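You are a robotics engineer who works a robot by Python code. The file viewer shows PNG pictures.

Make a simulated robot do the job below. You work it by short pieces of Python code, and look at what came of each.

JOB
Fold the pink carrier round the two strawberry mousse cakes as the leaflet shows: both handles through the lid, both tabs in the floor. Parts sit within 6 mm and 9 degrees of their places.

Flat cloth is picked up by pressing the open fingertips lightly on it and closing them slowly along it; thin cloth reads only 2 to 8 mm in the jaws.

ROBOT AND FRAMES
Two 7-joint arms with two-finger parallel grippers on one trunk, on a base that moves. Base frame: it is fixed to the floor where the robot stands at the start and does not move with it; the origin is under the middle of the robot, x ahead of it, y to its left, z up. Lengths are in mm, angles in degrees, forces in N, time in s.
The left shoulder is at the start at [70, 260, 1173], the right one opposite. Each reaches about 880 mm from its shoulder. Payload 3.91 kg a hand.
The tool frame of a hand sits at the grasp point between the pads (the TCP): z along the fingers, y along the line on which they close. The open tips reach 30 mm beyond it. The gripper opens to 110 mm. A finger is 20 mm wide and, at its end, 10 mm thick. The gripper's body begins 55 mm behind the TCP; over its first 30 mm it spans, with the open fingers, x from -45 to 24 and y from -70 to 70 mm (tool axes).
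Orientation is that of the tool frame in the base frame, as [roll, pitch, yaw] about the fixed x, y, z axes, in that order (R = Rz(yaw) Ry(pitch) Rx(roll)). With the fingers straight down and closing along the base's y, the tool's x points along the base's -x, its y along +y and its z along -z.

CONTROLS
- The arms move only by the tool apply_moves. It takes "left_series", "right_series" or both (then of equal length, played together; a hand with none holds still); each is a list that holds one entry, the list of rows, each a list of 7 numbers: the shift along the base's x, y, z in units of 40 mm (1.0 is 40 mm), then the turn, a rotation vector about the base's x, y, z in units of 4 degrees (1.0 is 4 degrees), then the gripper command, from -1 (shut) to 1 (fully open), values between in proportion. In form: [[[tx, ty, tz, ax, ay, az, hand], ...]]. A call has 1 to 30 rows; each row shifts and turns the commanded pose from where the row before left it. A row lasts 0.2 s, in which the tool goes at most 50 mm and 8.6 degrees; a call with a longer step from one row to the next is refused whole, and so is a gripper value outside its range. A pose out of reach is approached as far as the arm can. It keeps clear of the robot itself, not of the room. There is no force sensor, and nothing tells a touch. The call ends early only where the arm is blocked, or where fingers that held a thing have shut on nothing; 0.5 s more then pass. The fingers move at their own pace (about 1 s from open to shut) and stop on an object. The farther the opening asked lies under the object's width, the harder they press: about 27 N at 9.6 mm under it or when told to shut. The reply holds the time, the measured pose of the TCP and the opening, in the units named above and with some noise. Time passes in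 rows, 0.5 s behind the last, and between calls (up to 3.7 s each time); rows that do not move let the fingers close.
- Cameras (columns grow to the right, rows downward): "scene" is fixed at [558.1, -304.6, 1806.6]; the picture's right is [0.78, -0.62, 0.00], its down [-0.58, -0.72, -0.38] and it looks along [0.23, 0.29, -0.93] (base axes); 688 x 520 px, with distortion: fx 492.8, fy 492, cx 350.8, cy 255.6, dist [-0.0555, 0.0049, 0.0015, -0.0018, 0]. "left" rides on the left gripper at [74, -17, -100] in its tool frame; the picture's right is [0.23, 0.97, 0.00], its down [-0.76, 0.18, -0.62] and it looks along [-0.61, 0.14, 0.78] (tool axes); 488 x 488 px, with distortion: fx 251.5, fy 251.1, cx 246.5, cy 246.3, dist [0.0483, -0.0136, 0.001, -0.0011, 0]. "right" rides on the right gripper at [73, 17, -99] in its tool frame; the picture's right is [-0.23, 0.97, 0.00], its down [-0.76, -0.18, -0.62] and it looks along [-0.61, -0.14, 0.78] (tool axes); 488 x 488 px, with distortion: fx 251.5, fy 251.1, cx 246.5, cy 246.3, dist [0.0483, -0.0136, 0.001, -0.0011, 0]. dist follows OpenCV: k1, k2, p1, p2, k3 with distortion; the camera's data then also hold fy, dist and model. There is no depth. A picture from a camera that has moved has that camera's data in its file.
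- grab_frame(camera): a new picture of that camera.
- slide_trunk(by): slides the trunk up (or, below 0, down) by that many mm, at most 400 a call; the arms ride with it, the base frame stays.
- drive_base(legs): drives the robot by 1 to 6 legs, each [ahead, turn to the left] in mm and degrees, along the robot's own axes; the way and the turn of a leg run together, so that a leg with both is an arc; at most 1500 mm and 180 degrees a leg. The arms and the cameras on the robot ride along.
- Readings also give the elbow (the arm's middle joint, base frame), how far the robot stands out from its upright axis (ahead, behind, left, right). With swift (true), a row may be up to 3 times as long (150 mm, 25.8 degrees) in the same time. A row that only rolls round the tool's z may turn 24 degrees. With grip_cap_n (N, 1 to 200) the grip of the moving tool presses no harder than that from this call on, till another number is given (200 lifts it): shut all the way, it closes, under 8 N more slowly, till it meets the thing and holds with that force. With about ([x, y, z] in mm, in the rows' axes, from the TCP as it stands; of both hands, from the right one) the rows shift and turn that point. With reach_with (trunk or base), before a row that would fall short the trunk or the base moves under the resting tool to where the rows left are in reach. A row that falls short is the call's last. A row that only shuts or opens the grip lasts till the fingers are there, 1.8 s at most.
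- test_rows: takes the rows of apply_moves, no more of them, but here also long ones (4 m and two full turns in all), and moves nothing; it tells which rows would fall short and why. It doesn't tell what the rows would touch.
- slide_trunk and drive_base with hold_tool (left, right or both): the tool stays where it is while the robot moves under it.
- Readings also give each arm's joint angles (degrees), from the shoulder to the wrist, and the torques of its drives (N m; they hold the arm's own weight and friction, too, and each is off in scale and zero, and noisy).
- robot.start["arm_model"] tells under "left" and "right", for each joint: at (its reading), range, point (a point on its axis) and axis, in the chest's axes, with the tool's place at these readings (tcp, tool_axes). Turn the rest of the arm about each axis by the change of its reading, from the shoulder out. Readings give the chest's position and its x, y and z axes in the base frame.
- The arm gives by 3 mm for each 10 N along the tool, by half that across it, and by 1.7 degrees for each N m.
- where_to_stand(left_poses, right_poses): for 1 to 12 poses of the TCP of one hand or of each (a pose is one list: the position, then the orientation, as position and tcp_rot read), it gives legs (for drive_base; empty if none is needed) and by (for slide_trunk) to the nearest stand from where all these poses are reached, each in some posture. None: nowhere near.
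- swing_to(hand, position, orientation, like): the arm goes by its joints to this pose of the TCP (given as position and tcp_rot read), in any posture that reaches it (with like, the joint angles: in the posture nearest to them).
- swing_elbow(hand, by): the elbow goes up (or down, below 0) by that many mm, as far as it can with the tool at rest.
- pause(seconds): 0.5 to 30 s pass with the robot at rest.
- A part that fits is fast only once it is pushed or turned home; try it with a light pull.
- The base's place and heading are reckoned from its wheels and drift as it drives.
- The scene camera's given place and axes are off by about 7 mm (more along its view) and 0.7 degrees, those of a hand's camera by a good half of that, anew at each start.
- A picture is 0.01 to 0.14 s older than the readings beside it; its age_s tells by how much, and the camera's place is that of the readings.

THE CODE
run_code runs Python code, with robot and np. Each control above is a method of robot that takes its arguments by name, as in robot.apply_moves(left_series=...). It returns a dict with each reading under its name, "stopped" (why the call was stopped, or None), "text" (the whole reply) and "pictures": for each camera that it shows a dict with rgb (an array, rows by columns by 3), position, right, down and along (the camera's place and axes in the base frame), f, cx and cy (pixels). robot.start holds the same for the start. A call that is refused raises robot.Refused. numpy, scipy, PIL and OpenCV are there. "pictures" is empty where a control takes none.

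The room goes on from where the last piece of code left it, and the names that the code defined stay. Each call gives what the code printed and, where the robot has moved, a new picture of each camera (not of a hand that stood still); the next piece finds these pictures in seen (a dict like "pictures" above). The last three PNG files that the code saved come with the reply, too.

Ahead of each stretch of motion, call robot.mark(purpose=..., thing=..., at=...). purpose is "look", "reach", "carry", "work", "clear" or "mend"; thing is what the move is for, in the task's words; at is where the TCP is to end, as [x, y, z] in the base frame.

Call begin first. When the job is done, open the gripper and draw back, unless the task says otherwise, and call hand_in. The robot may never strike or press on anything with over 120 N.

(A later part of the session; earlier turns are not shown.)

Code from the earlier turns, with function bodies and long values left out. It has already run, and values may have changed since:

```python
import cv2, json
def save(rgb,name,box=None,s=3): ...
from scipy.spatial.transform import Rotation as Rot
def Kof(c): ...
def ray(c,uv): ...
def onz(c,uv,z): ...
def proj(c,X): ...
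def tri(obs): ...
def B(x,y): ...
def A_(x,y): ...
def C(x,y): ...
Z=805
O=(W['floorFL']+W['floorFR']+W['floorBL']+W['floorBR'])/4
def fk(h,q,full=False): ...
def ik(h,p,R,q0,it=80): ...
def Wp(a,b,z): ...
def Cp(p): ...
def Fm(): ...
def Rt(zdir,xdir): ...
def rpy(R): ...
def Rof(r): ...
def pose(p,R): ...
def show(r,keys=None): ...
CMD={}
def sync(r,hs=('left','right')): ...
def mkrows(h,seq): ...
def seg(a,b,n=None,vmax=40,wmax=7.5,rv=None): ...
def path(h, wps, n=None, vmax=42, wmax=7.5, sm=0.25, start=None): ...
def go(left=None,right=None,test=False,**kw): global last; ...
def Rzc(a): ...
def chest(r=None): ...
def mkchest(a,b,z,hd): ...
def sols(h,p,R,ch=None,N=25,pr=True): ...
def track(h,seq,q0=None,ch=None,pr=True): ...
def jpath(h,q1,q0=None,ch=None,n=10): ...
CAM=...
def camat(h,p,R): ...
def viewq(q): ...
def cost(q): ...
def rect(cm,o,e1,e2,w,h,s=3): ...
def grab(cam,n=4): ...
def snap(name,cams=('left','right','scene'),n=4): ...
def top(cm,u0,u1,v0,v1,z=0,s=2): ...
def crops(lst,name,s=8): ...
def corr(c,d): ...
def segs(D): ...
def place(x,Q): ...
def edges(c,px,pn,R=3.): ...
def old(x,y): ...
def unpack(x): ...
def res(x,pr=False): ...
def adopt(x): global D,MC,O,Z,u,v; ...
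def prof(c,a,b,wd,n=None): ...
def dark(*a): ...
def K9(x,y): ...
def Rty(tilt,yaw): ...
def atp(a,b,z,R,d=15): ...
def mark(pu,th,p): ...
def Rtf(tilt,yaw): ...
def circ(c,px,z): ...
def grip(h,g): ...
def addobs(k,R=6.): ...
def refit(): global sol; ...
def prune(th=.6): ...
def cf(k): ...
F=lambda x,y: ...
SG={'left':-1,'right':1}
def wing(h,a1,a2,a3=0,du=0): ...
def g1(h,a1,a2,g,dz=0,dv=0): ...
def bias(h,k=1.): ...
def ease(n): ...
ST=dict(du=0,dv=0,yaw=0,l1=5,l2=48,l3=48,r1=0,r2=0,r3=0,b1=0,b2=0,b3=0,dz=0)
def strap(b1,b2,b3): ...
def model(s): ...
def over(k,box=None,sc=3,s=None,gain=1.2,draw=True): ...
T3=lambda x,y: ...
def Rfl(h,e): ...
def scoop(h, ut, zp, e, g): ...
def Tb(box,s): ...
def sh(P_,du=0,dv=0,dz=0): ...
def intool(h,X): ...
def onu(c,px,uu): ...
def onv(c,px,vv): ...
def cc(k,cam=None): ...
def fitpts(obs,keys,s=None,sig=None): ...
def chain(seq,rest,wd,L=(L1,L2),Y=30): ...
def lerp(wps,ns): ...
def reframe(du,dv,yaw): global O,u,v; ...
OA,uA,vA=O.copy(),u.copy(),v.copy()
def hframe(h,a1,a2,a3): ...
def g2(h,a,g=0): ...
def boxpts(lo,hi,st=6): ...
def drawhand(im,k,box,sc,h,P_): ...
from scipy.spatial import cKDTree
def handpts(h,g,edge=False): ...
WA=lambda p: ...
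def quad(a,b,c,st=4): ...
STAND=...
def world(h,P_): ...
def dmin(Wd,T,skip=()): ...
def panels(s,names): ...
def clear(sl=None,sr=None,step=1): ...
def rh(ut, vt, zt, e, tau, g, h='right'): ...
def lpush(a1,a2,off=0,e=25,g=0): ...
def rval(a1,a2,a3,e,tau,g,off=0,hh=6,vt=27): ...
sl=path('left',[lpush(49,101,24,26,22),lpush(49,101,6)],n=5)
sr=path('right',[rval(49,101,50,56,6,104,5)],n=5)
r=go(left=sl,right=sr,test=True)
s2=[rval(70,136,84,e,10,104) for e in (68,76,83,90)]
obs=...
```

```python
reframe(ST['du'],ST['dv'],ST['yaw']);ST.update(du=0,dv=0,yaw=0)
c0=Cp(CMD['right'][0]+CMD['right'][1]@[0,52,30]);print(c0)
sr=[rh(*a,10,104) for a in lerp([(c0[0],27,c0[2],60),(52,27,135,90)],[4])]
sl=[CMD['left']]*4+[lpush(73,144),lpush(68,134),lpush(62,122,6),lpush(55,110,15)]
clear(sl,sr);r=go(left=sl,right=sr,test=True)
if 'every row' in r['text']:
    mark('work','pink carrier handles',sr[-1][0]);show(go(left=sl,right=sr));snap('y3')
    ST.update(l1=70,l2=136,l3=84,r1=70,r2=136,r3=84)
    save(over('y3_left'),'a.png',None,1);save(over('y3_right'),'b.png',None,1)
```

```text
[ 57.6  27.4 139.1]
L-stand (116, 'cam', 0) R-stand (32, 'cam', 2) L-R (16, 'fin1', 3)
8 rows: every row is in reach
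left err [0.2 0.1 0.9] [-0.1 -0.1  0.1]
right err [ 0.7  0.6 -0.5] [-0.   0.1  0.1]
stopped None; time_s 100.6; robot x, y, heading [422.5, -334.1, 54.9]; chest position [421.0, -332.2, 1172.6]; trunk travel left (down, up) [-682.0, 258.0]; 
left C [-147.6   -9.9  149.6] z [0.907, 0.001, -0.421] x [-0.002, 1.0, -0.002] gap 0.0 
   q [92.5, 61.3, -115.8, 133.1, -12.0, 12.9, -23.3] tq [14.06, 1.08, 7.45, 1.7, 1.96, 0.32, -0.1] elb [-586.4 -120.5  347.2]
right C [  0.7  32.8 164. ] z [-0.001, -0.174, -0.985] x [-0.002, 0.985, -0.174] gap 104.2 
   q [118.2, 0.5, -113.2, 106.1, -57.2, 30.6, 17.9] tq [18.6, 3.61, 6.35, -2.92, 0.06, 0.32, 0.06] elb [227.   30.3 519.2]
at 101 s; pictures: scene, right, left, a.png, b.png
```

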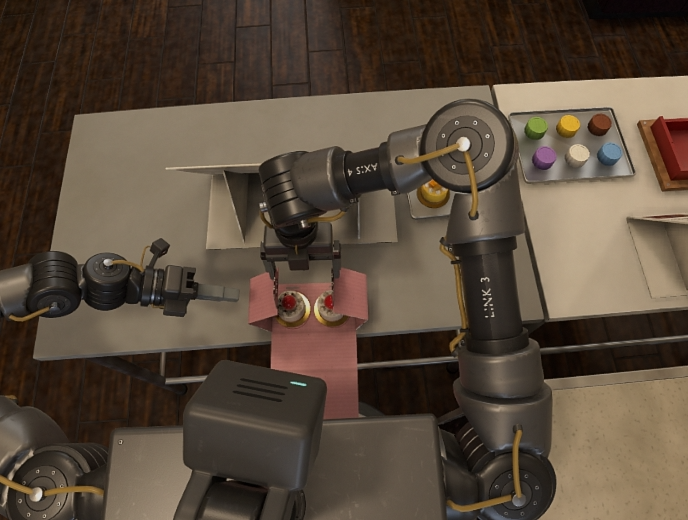

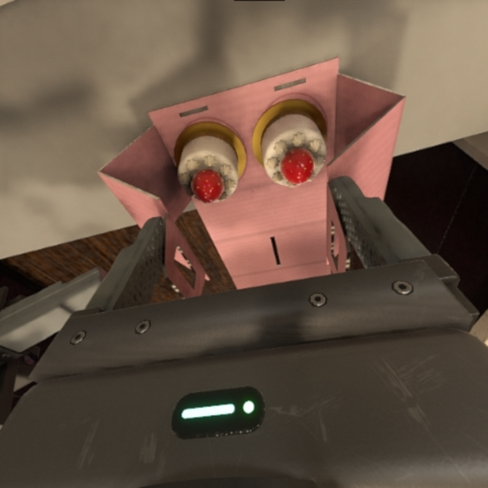

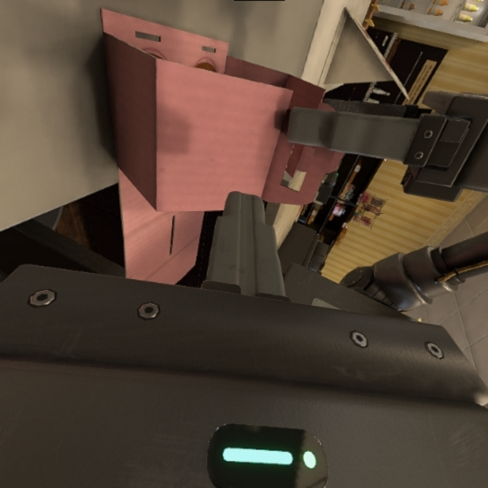

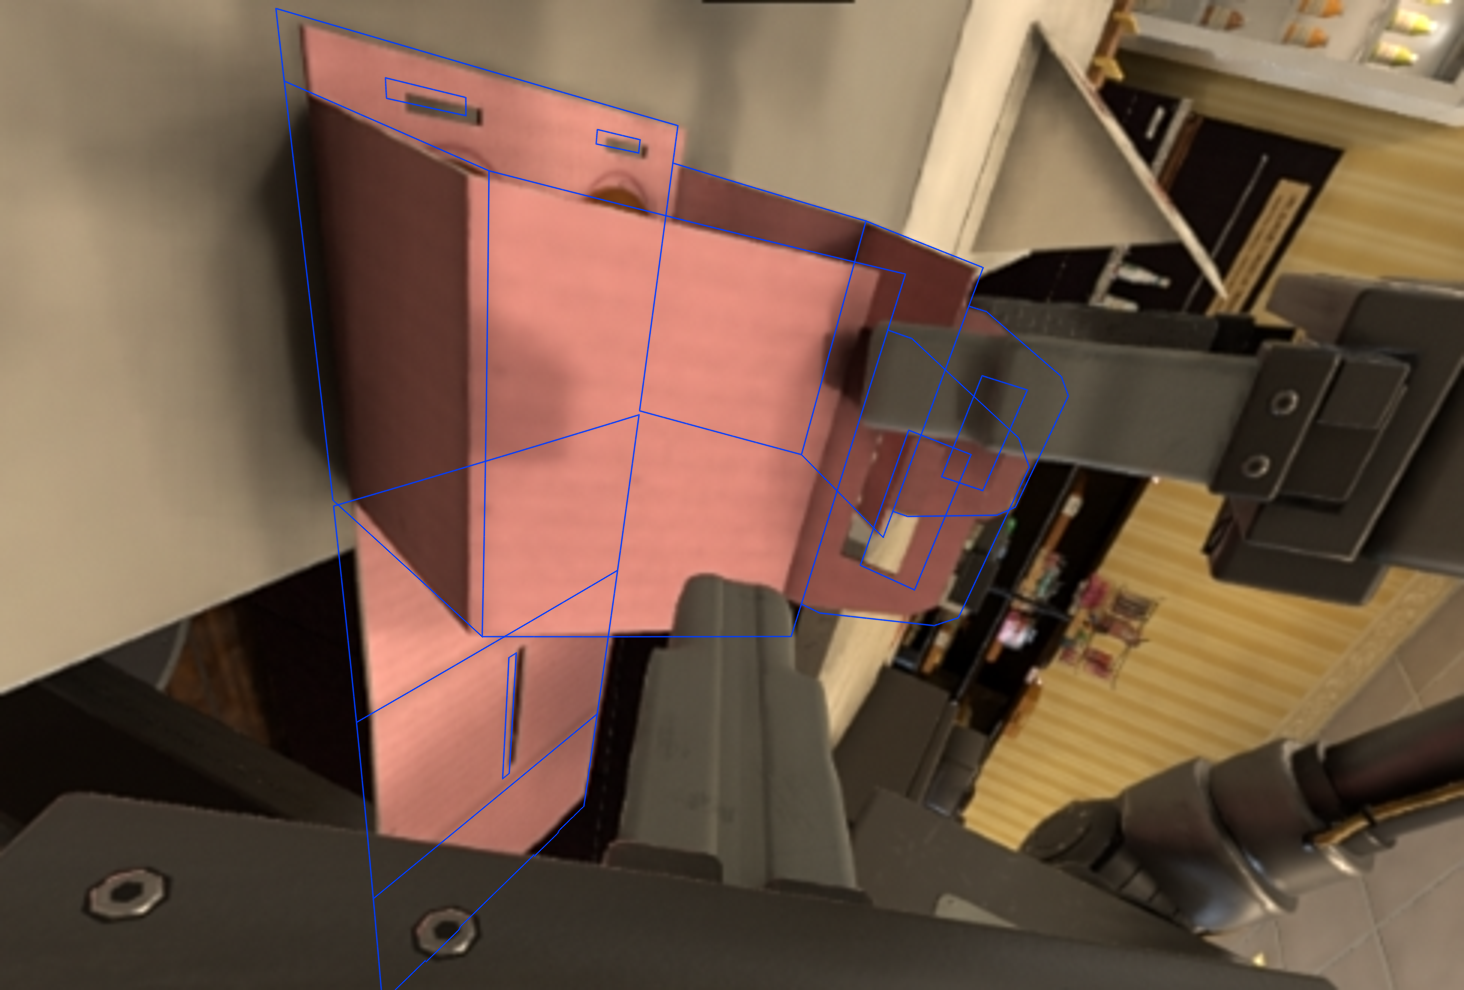

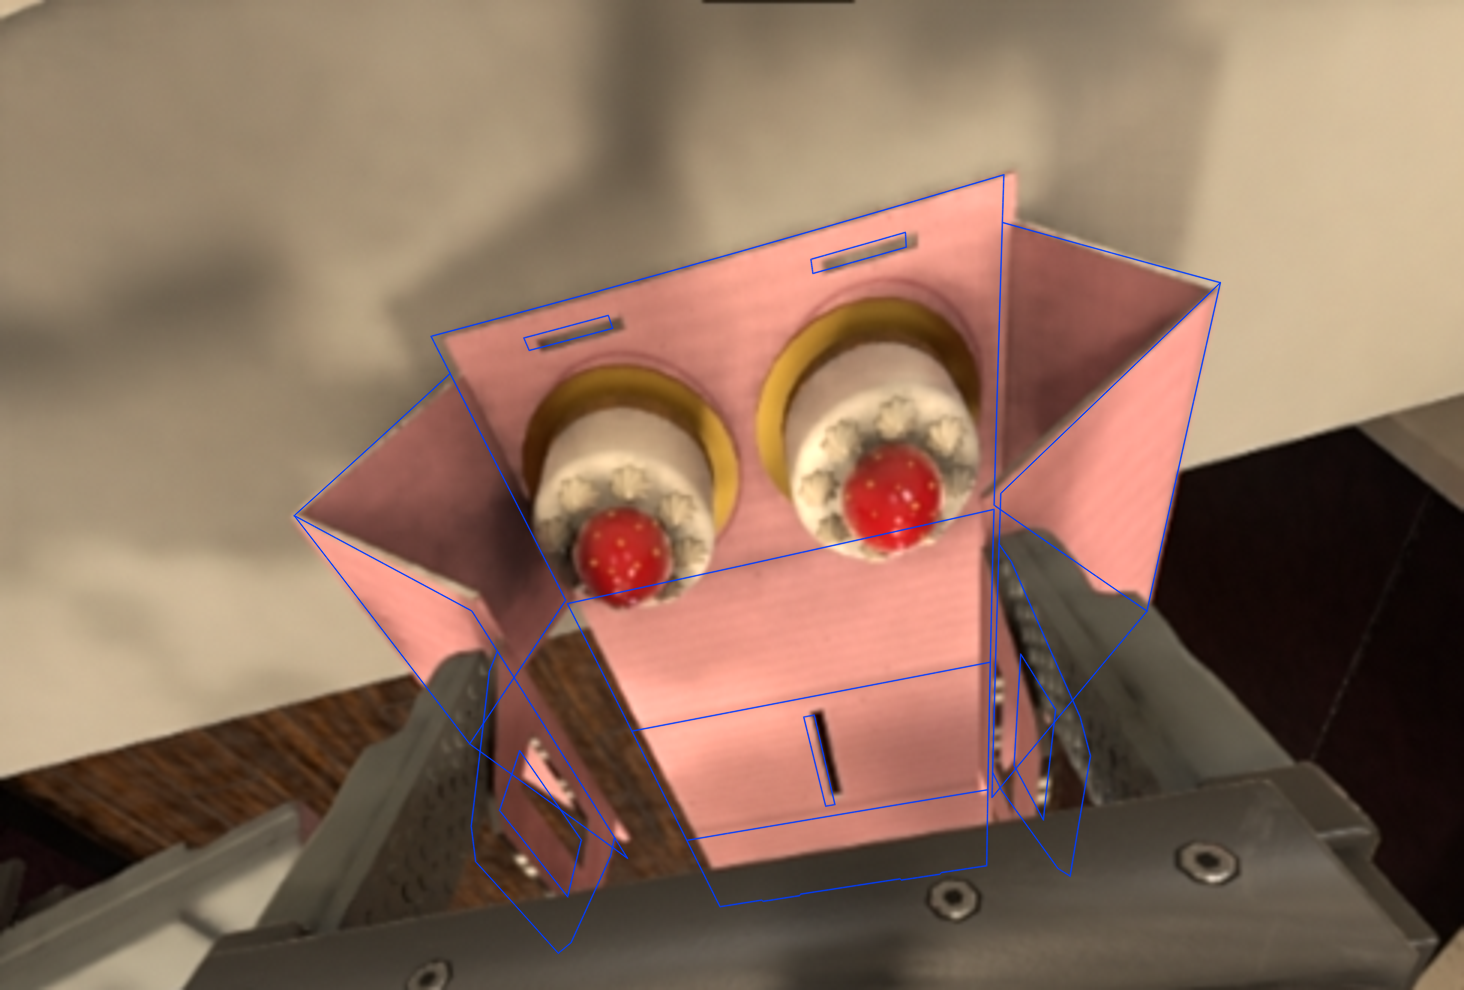

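```python
_model=model
def model(s):
    E=_model({**s,'du':0,'dv':0,'dz':0,'yaw':0});R=Fm()@Rot.from_euler('xyz',[s.get('pitch',0),s.get('roll',0),s['yaw']],degrees=True).as_matrix()@Fm().T
    return {k:O+(p-O)@R.T+Fm()@[s['du'],s['dv'],s['dz']] for k,p in E.items()}
ST.update(pitch=0,roll=0)
obs=[('y3_left','floor',1,T3(301,22)),('y3_left','floor',2,T3(686,128)),('y3_left','ltop',5,T3(469,174)),('y3_left','ltop',0,T3(471,635)),('y3_left','ltop',4,T3(880,272)),('y3_left','rtop',5,T3(865,223)),('y3_left','rtop',4,T3(978,270)),('y3_left','lwall',0,T3(353,500)),
('y3_right','floor',1,T3(445,334)),('y3_right','floor',2,T3(1017,171)),('y3_right','rtop',5,T3(1217,290)),('y3_right','rtop',4,T3(982,497)),('y3_right','ltop',5,T3(291,516)),('y3_right','ltop',4,T3(478,597)),('y3_right','ltop',1,T3(632,843)),('y3_right','slit',0,T3(811,712)),('y3_right','slit',1,T3(833,795))]
ST.update(fitpts(obs,['du','dv','yaw','dz','pitch','roll','l1','l2','r1','r2','b2'],sig=[50]*10+[1]))
print(wing('left',ST['l1'],ST['l2'],ST['l3'],ST['du'])[2],wing('right',ST['r1'],ST['r2'],ST['r3'],ST['du'])[2])
save(over('y3_scene',(220,230,420,430),5),'c.png',None,1)
```

```text
{'du': 5.4, 'dv': -0.8, 'yaw': 0.2, 'dz': -0.8, 'pitch': 0.2, 'roll': 0.2, 'l1': 64.2, 'l2': 138.3, 'r1': 74.1, 'r2': 138.2, 'b2': -2.6} res [ 0.3  0.2 -0.8  0.2  0.2  0.1 -0.5  0.5  0.2 -0.   1.2 -0.  -0.1 -0.3 -0.7 -0.7 -0.2  0.3  0.3 -0.  -0.2 -0.6  0.   0.2  0.1 -0.4  0.5  0.2 -0.7 -0.3  0.4
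  0.3 -0.2  0.6] fn [-0.3  0.5 -0.5  0.   0.1 -0.1  0.7 -0.3 -0.2  0.1 -0.1 -0. ]
[-50.6   0.  127.7] [ 49.    0.  132.5]
at 101 s; pictures: c.png
```

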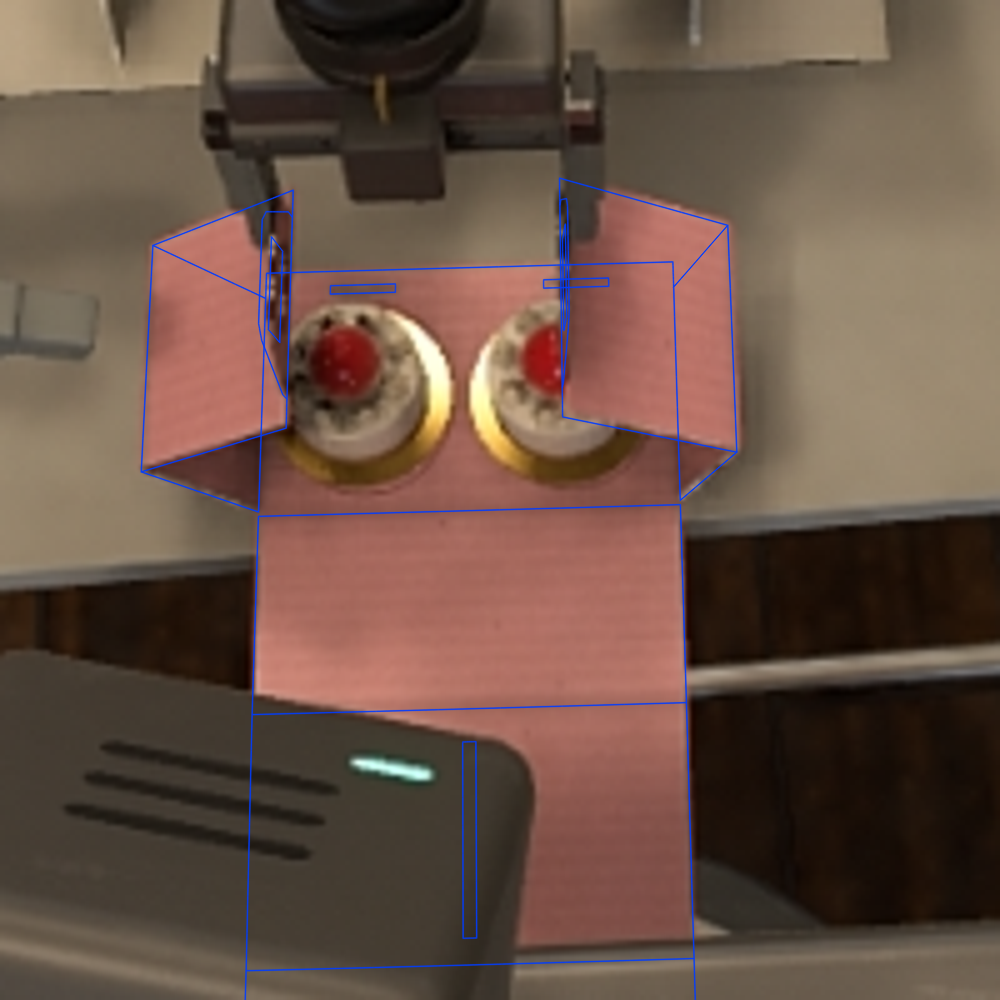

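```python
reframe(ST['du'],-.5,.1);ST.update(du=0,dv=0,yaw=0,dz=0,pitch=0,roll=0,b2=-2,b3=-2);HZ=.7
def rc(g,z,tau,vc=37.3,du=0,gc=None):
    P_=rh(g/2+du,vc-10*np.cos(np.radians(tau)),z+10*np.sin(np.radians(tau)),90,tau,g)
    if gc is not None:P_[2]=gc
    return P_
for tau in (26,28,30,32,34): print(tau,{n:round(STAND.query(p)[0].min()) for n,p in world('right',rc(4,77.5,tau)).items() if n in('cam','wrist')})
PSI=np.radians(26)
def g3(b,g=0,back=0,s=58):
    p0,p1,p2,p3,d=strap(*b);e=d(b[2]);z=np.cos(PSI)*np.array([1.,0,0])+np.sin(PSI)*e
    return [Wp(*(p2+s*e+[-64,0,0]-(30+back)*z)),Rt(z,-e),g]
sl=path('left',[[Wp(-200,-150,110),Rt([.95,-.2,-.25],[0,1,0]),25],g3((0,-2,-2),34,45)])
Bp=lerp([(0,-2,-2),(40,80,60),(86,120,90),(86,145,90),(90,180,180),(90,180,258)],[6,5,2,8,7])
full=sl+[g3(b) for b in Bp]
_=track('left',full,pr=False);print([(a.round().tolist(),round(e)) for a,e in _[::4]]);go(left=sl+[g3(b) for b in Bp[:11]],test=True)
print([min((round(p[:,2].min()-Z),n) for n,p in world('left',P_).items()) for P_ in full[-3:]])
```

```text
26 {'cam': 47, 'wrist': 21}
28 {'cam': 46, 'wrist': 14}
30 {'cam': 46, 'wrist': 10}
32 {'cam': 45, 'wrist': 7}
34 {'cam': 45, 'wrist': 4}
[([91.0, 63.0, -117.0, 134.0, -11.0, 14.0, -26.0], 0), ([77.0, 71.0, -127.0, 138.0, -9.0, 27.0, -52.0], 0), ([55.0, 50.0, -131.0, 123.0, -1.0, 33.0, -73.0], 0), ([57.0, 51.0, -122.0, 137.0, 10.0, 33.0, -20.0], 0), ([60.0, 52.0, -112.0, 133.0, 27.0, 34.0, 32.0], 0), ([59.0, 47.0, -105.0, 118.0, 35.0, 35.0, 63.0], 0), ([53.0, 46.0, -101.0, 113.0, 36.0, 25.0, 94.0], 0), ([53.0, 47.0, -100.0, 114.0, 27.0, 7.0, 133.0], 0), ([32.0, 44.0, -57.0, 116.0, -21.0, -4.0, 171.0], 0), ([16.0, 14.0, -5.0, 93.0, -83.0, -1.0, 171.0], 84)]
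20 rows: every row is in reach
[(14, 'house'), (15, 'tip1'), (13, 'tip1')]
at 101 s; pictures: scene
```

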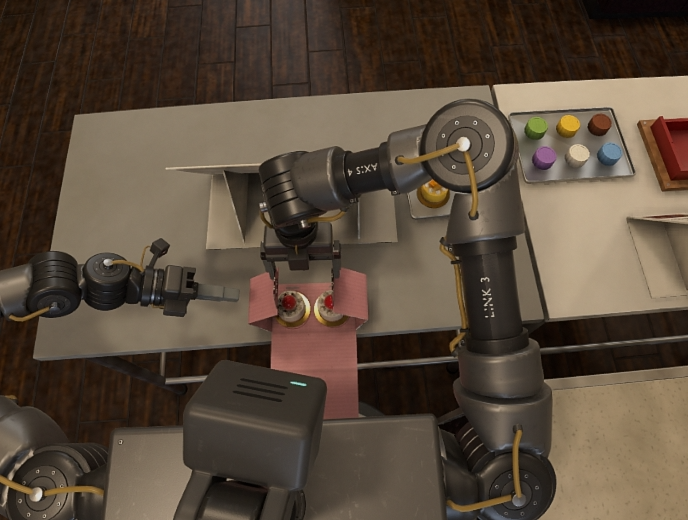

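```python
PSI=np.radians(20)
def g3(b,g=0,back=0,s=32):
    p0,p1,p2,p3,d=strap(*b);e=d(b[2]);z=np.cos(PSI)*np.array([1.,0,0])+np.sin(PSI)*e
    return [Wp(*(p2+s*e+[-61,0,0]-(30+back)*z)),Rt(z,-e),g]
sr=[rc(*a,du=d) for a,d in [((98,131,10.5),-3.5),((82,127.5,11),-1.5),((64,123,12),0),((47,118,13.5),0),((32,113,15),0),((19,108,17),0),((8,103,19),0),((8,98,21.5),0),((8,90,24),0),((8,82,26),0),((8,78,27),0)]]
sl=path('left',[[Wp(-190,-140,120),Rt([.95,-.15,-.25],[0,1,0]),20],g3((0,-2,-2),34,42)],n=11)
clear(sl,sr);r=go(left=sl,right=sr,test=True)
print([min((round(p[:,2].min()-Z),round(Cp(p[p[:,2].argmin()])[1]),n) for n,p in world('left',P_).items()) for P_ in sl[5:]],[Cp(P_[0]+P_[1]@CAM['left'][0]).round().tolist() for P_ in sl[7:]])
if 'every row' in r['text']:
    mark('work','pink carrier handles',sr[-1][0]);show(go(left=sl,right=sr));snap('z1')
    ST.update(l1=90,l2=180,l3=92,r1=90,r2=180,r3=92)
    save(over('z1_left'),'a.png',None,1);save(over('z1_right'),'b.png',None,1);save(over('z1_scene',(220,200,420,400),5),'c.png',None,1)
```

```text
L-stand (132, 'cam', 0) R-stand (18, 'wrist', 10) L-R (69, 'tip1', 0)
11 rows: every row is in reach
[(53, -122, 'house'), (28, -137, 'house'), (3, -152, 'house'), (-23, -211, 'house'), (-48, -225, 'house'), (-61, -232, 'house')] [[-236.0, -93.0, 49.0], [-220.0, -107.0, 23.0], [-205.0, -121.0, -3.0], [-197.0, -128.0, -16.0]]
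left err [ 0.5 -0.8  0.2] [ 0.2 -0.2  0. ]
right err [-0.4  1.8  0.3] [-0.1  0.2  0. ]
stopped None; time_s 103.4; robot x, y, heading [422.5, -334.1, 54.9]; chest position [421.2, -332.4, 1172.4]; trunk travel left (down, up) [-682.0, 258.0]; 
left C [-128.1 -232.5   -2.8] z [0.94, -0.341, -0.01] x [0.342, 0.939, 0.037] gap 33.0 
   q [49.3, 53.6, -122.9, 123.6, -1.2, 31.7, -72.2] tq [10.24, 6.9, 3.2, 6.01, 0.84, 0.78, -0.06] elb [-560.9 -149.3  178.5]
right C [ -0.4  43.8 109.6] z [-0.003, -0.456, -0.89] x [-0.002, 0.89, -0.456] gap 7.8 
   q [108.4, -1.4, -119.9, 91.4, -56.5, 44.7, 5.3] tq [19.76, 1.48, 5.88, -2.75, 0.11, 0.55, 0.02] elb [210.   54.8 456.6]
at 103 s; pictures: scene, right, left, a.png, b.png, c.png
```

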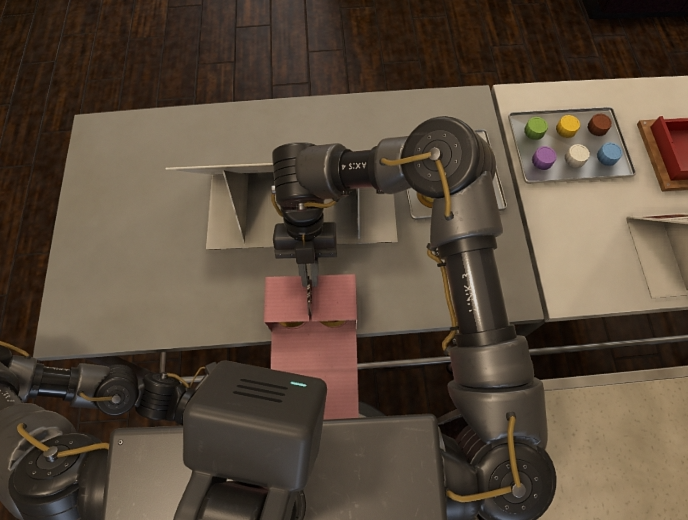

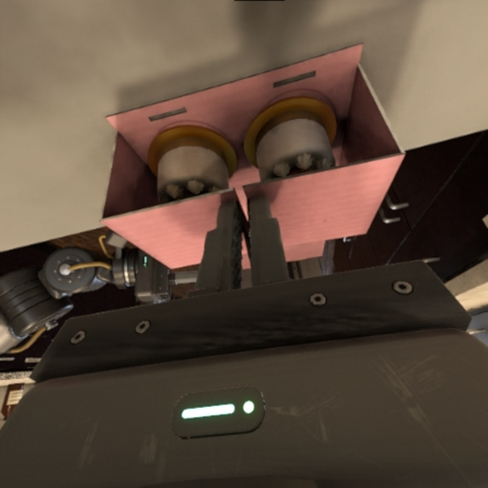

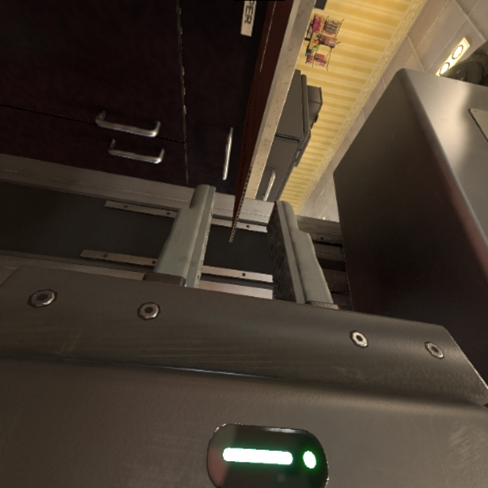

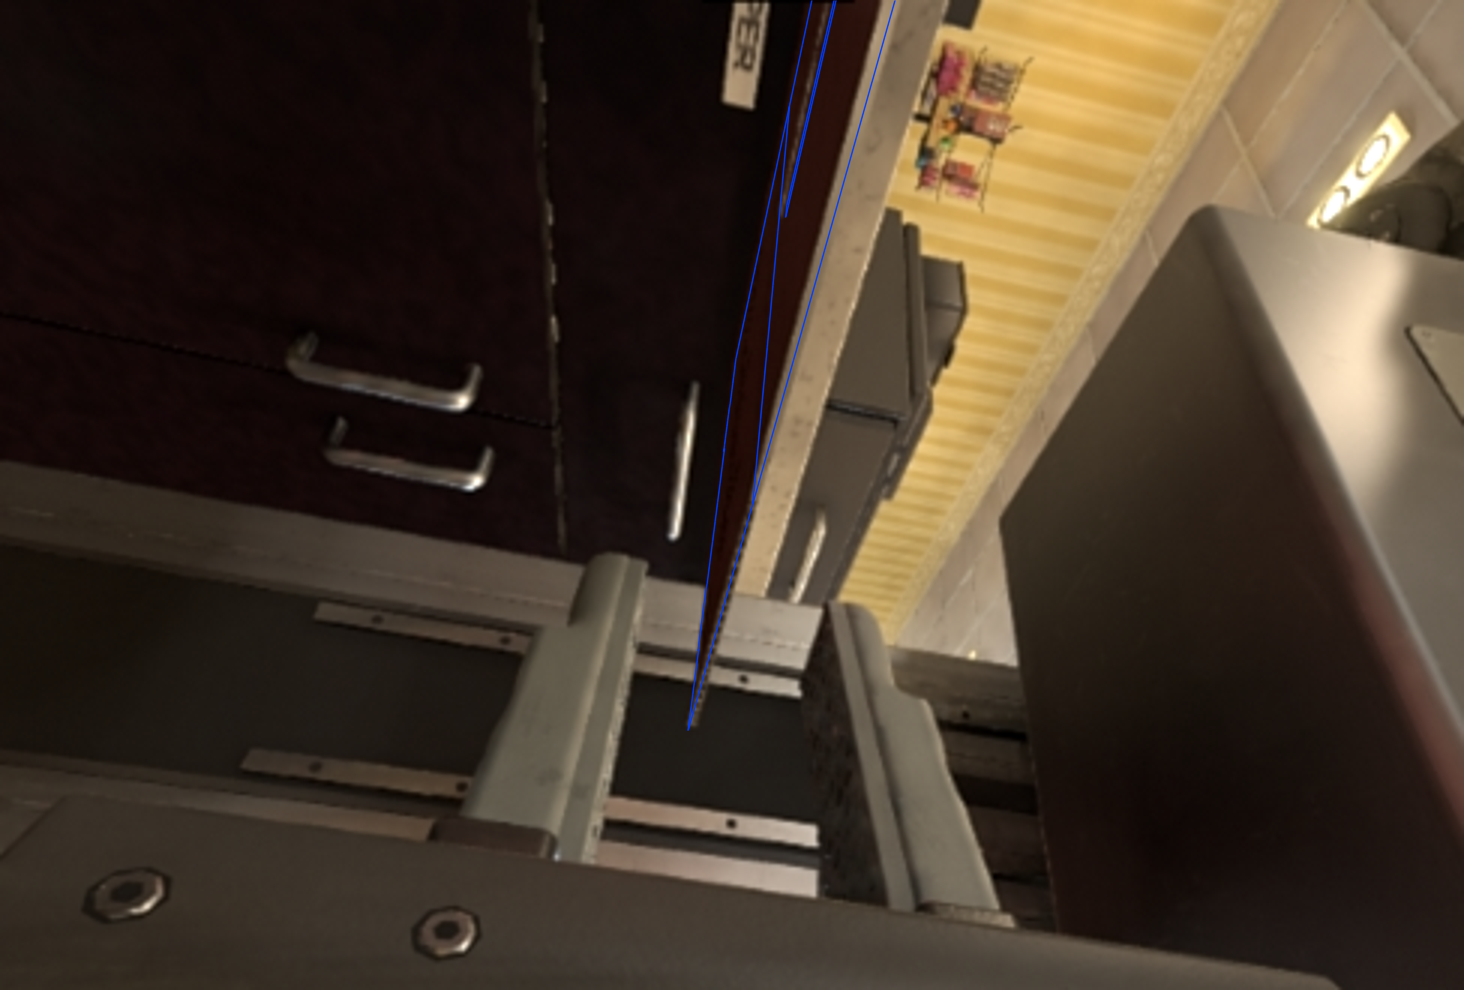

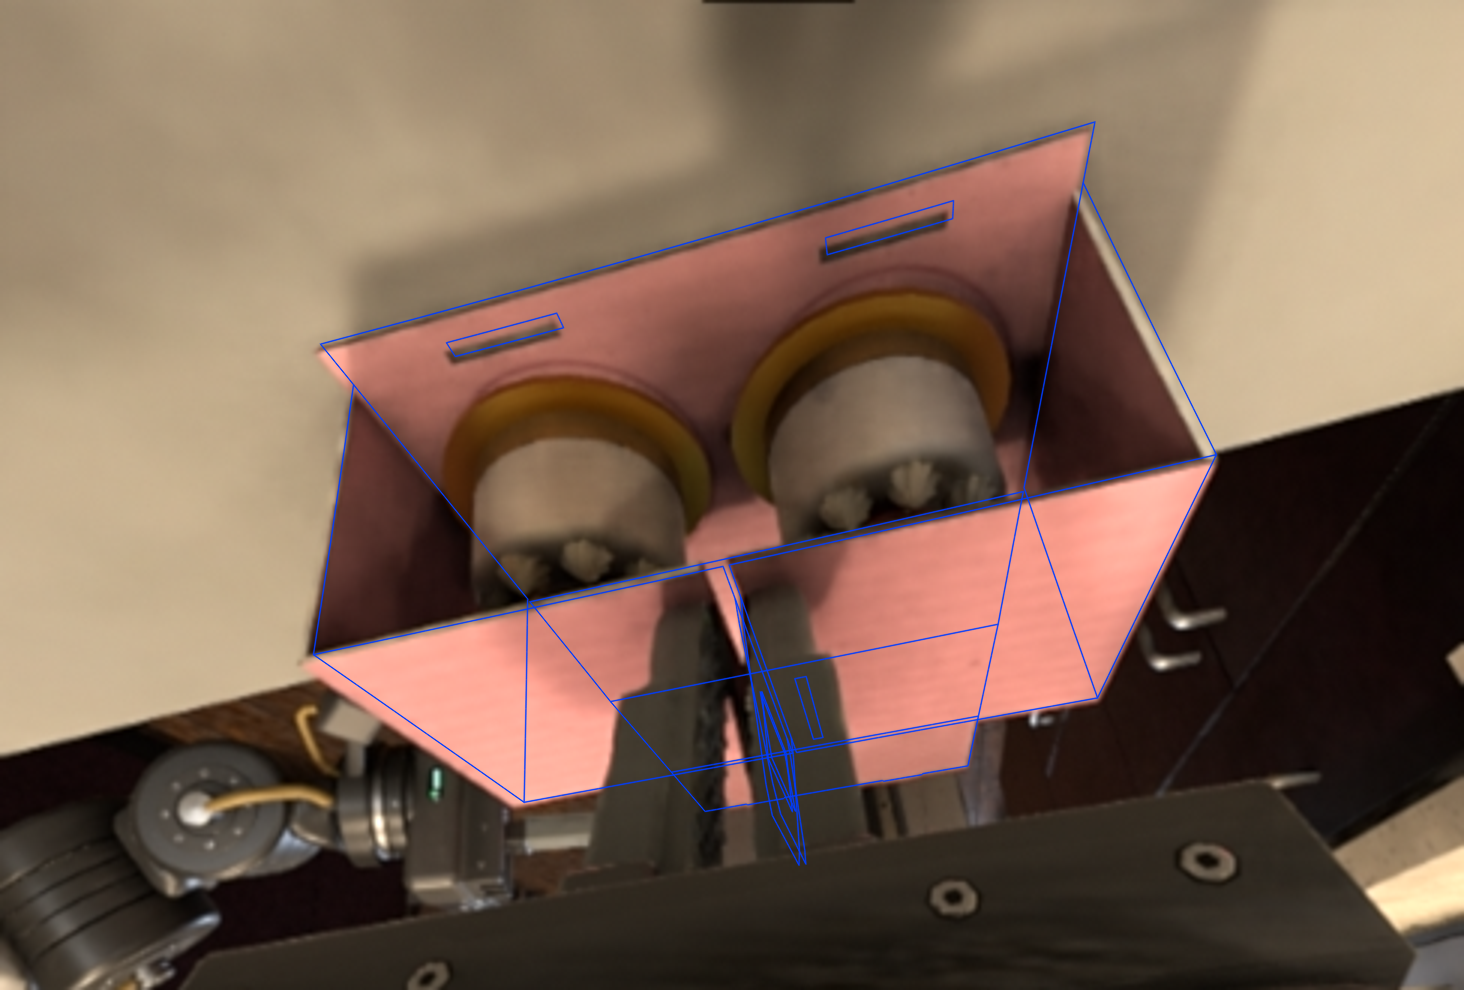

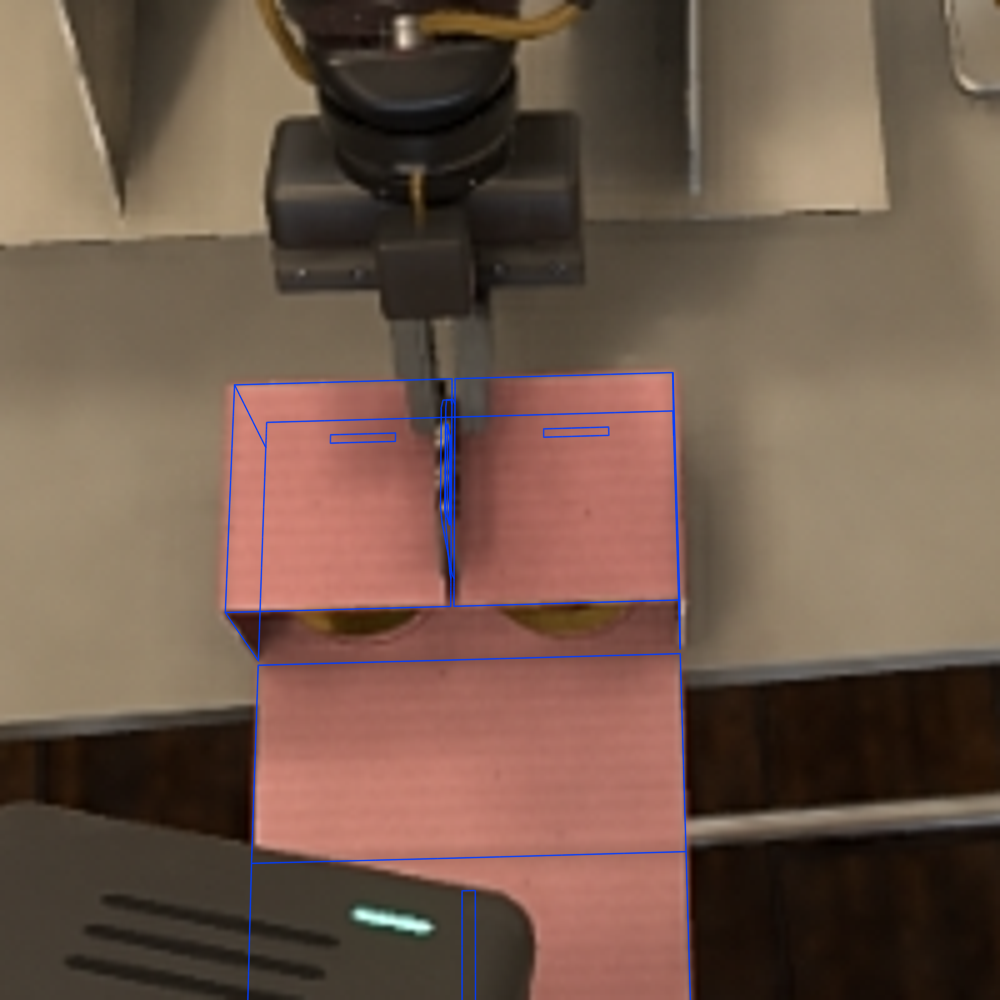

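```python
sr=[sh(rc(4,77.7,27,gc=0),du=-.3,dv=-.5)]*4
sl=path('left',[g3((0,-1.7,-2),24)],n=3);sl+=[g3((0,-1.7,-2),0)]
mark('reach','pink carrier lid',sl[-1][0]);show(go(left=sl,right=sr,grip_cap_n=27));snap('z2')
save(over('z2_left',(100,0,400,300),3),'a.png',None,1);save(over('z2_right',(80,20,420,290),4.4,draw=False),'b.png',None,1);save(over('z2_scene',(255,250,375,350),9,draw=False),'c.png',None,1)
```

```text
left err [-1.3 -0.7 -0.2] [ 0.2 -0.2  0.1]
right err [-1.7  0.4 -0.7] [-0.1  0.1 -0. ]
stopped None; time_s 105.0; robot x, y, heading [422.5, -334.1, 54.9]; chest position [421.1, -332.3, 1172.4]; trunk travel left (down, up) [-682.0, 258.0]; 
left C [ -90.5 -246.8   -3.1] z [0.94, -0.34, -0.01] x [0.34, 0.94, 0.037] gap 1.3 
   q [45.8, 48.4, -121.4, 125.2, 0.3, 24.4, -72.1] tq [9.57, 6.17, 3.53, 7.31, 0.99, 0.77, -0.15] elb [-537.2 -143.6  150.4]
right C [ -2.   41.9 108.3] z [-0.002, -0.456, -0.89] x [-0.0, 0.89, -0.456] gap 3.3 
   q [108.3, -1.4, -119.9, 91.5, -56.5, 44.5, 5.5] tq [19.57, 1.67, 6.07, -2.18, 0.15, 0.72, 0.02] elb [210.   54.8 456.6]
at 105 s; pictures: scene, right, left, a.png, b.png, c.png
```

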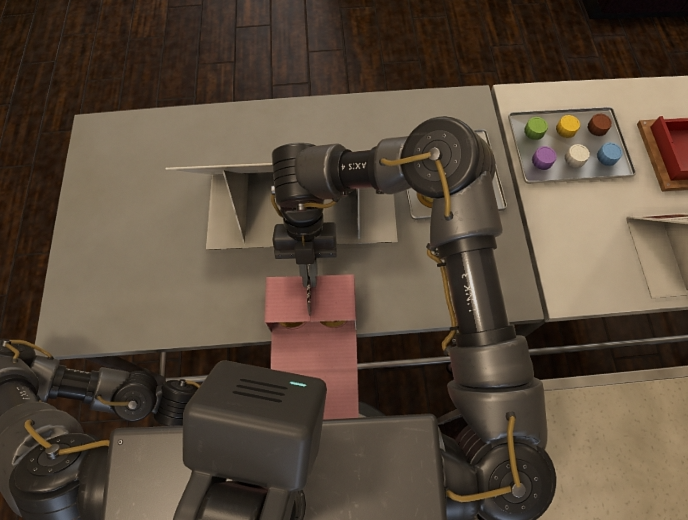

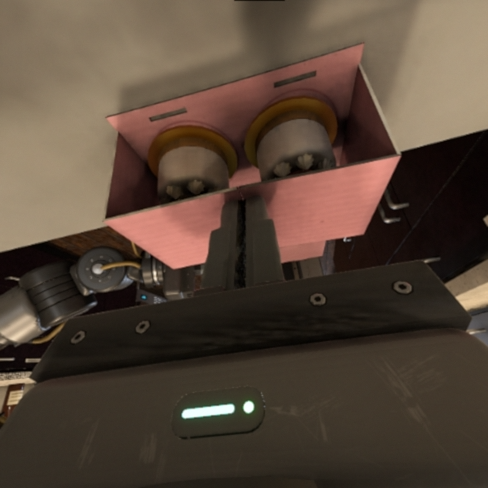

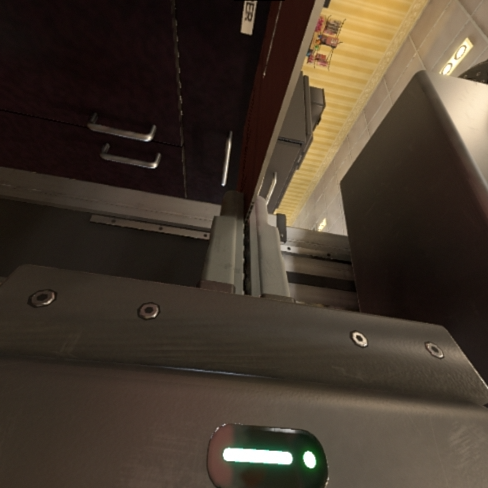

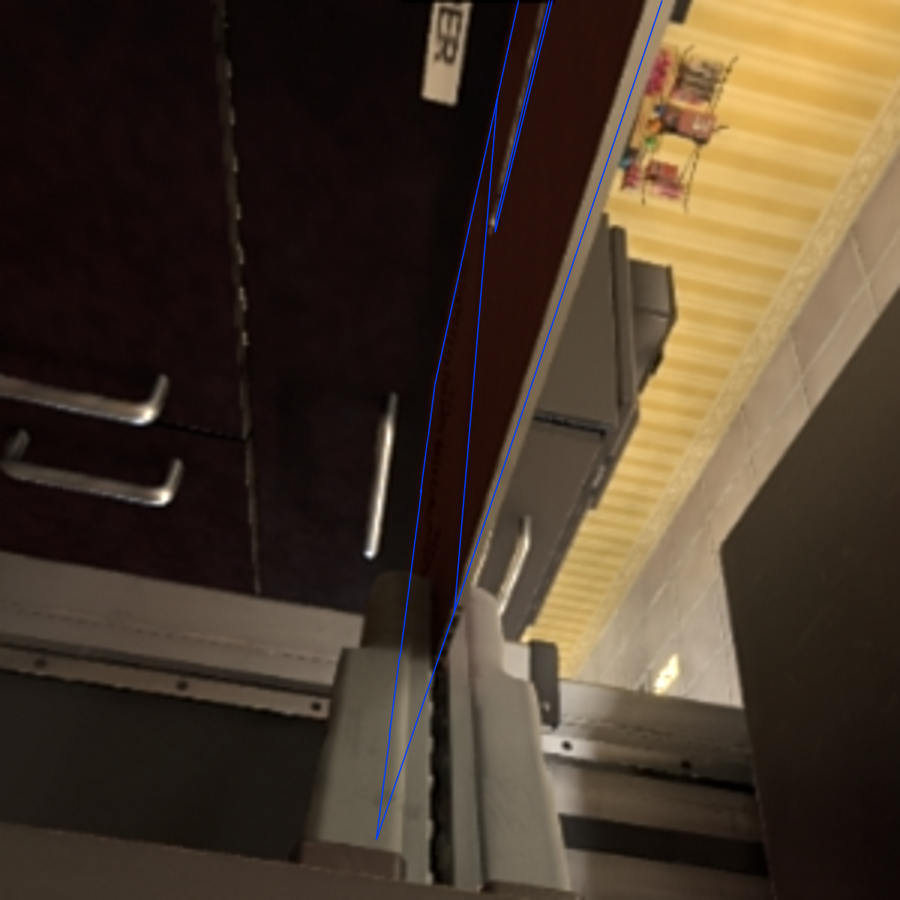

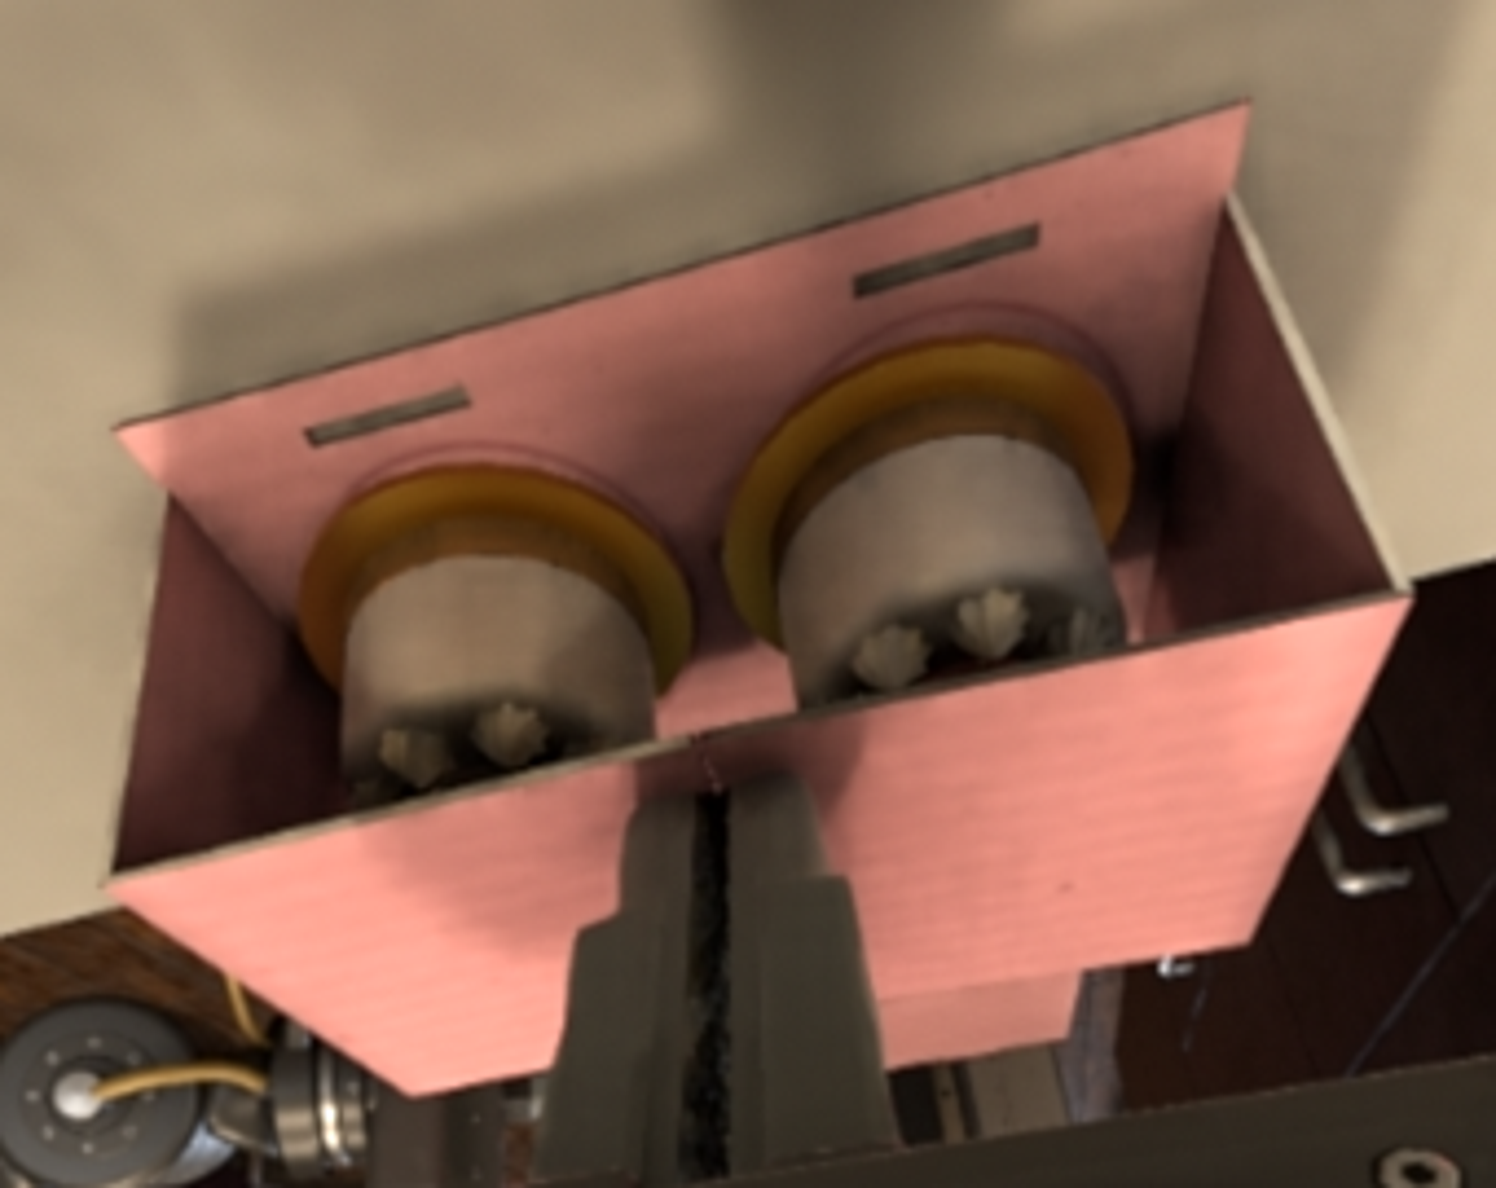

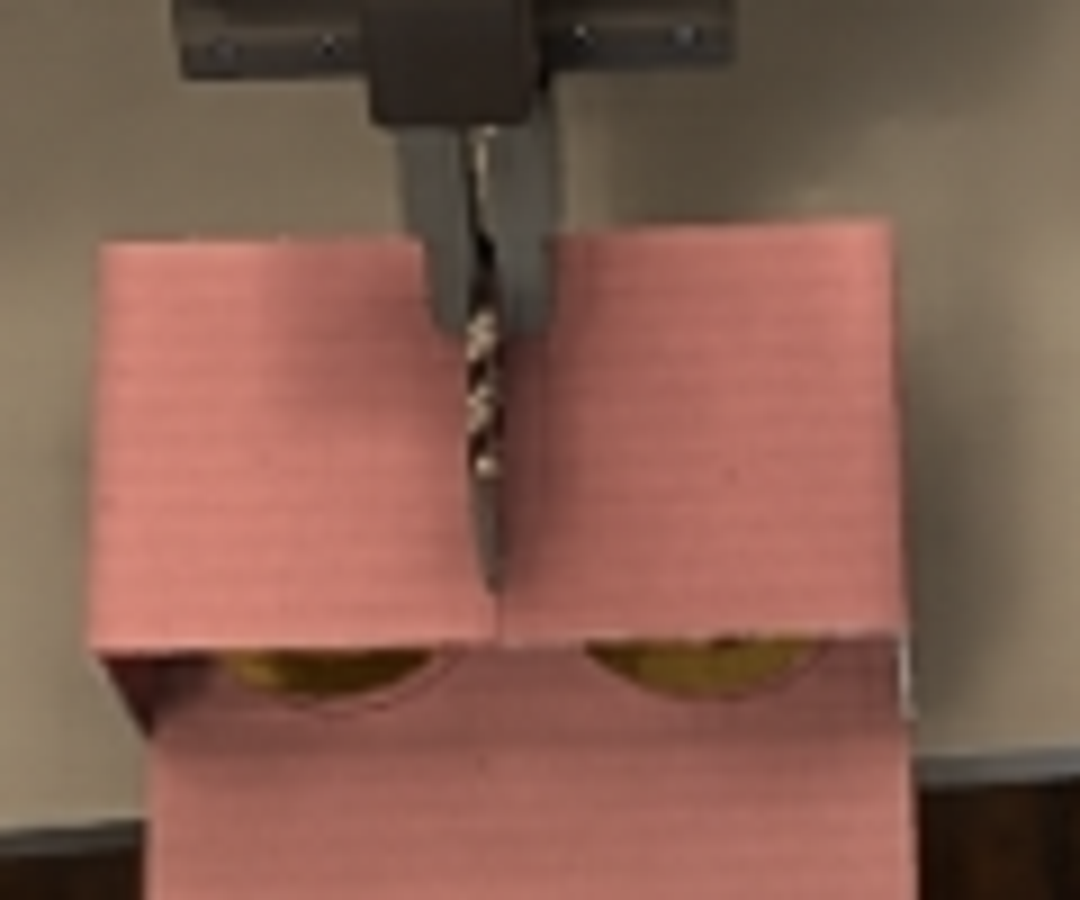

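```python
b=Tb((80,20),4.4)
obs=[('z2_right','slot-1',2,b(303,431)),('z2_right','slot-1',3,b(463,386)),('z2_right','slot-1',0,b(471,405)),('z2_right','slot-1',1,b(313,449)),
('z2_right','slot1',3,b(853,275)),('z2_right','slot1',2,b(1040,222)),('z2_right','slot1',1,b(1040,246)),('z2_right','slot1',0,b(856,299)),
('z2_right','floor',1,b(110,426)),('z2_right','floor',2,b(1252,98)),('z2_right','ltop',5,b(107,879)),('z2_right','rtop',5,b(1405,589)),('z2_right','ltop',4,b(692,739)),('z2_right','rtop',4,b(698,738))]
ST.update(fitpts(obs,['du','dv','yaw','l1','l2','r1','r2']))
print(wing('left',ST['l1'],ST['l2'])[2],wing('right',ST['r1'],ST['r2'])[2])
im=top(cc('z2_right'),-100+ST['du'],100+ST['du'],-30+ST['dv'],70+ST['dv'],3.4,6)
for a in (-42,42):cv2.circle(im,((a+100)*6,420),228,(0,0,255),1)
save(im,'a.png',None,1)
```

```text
{'du': -0.3, 'dv': -1.5, 'yaw': 0.2, 'l1': 89.6, 'l2': 181.8, 'r1': 91.2, 'r2': 181.8} res [-0.2 -0.8 -0.2 -0.4  0.3  0.   0.4 -0.4  0.  -0.4 -0.  -0.9 -0.3 -0.4 -0.1 -0.3  2.1  1.  -1.4  1.1 -0.8  1.1  0.3  1.   0.9 -0.1 -0.2  0. ] fn [ 0.   0.2 -0.1 -0.1  0.   0.1]
[-1.2  0.  75.8] [-1.   0.  75.7]
at 105 s; pictures: a.png
```

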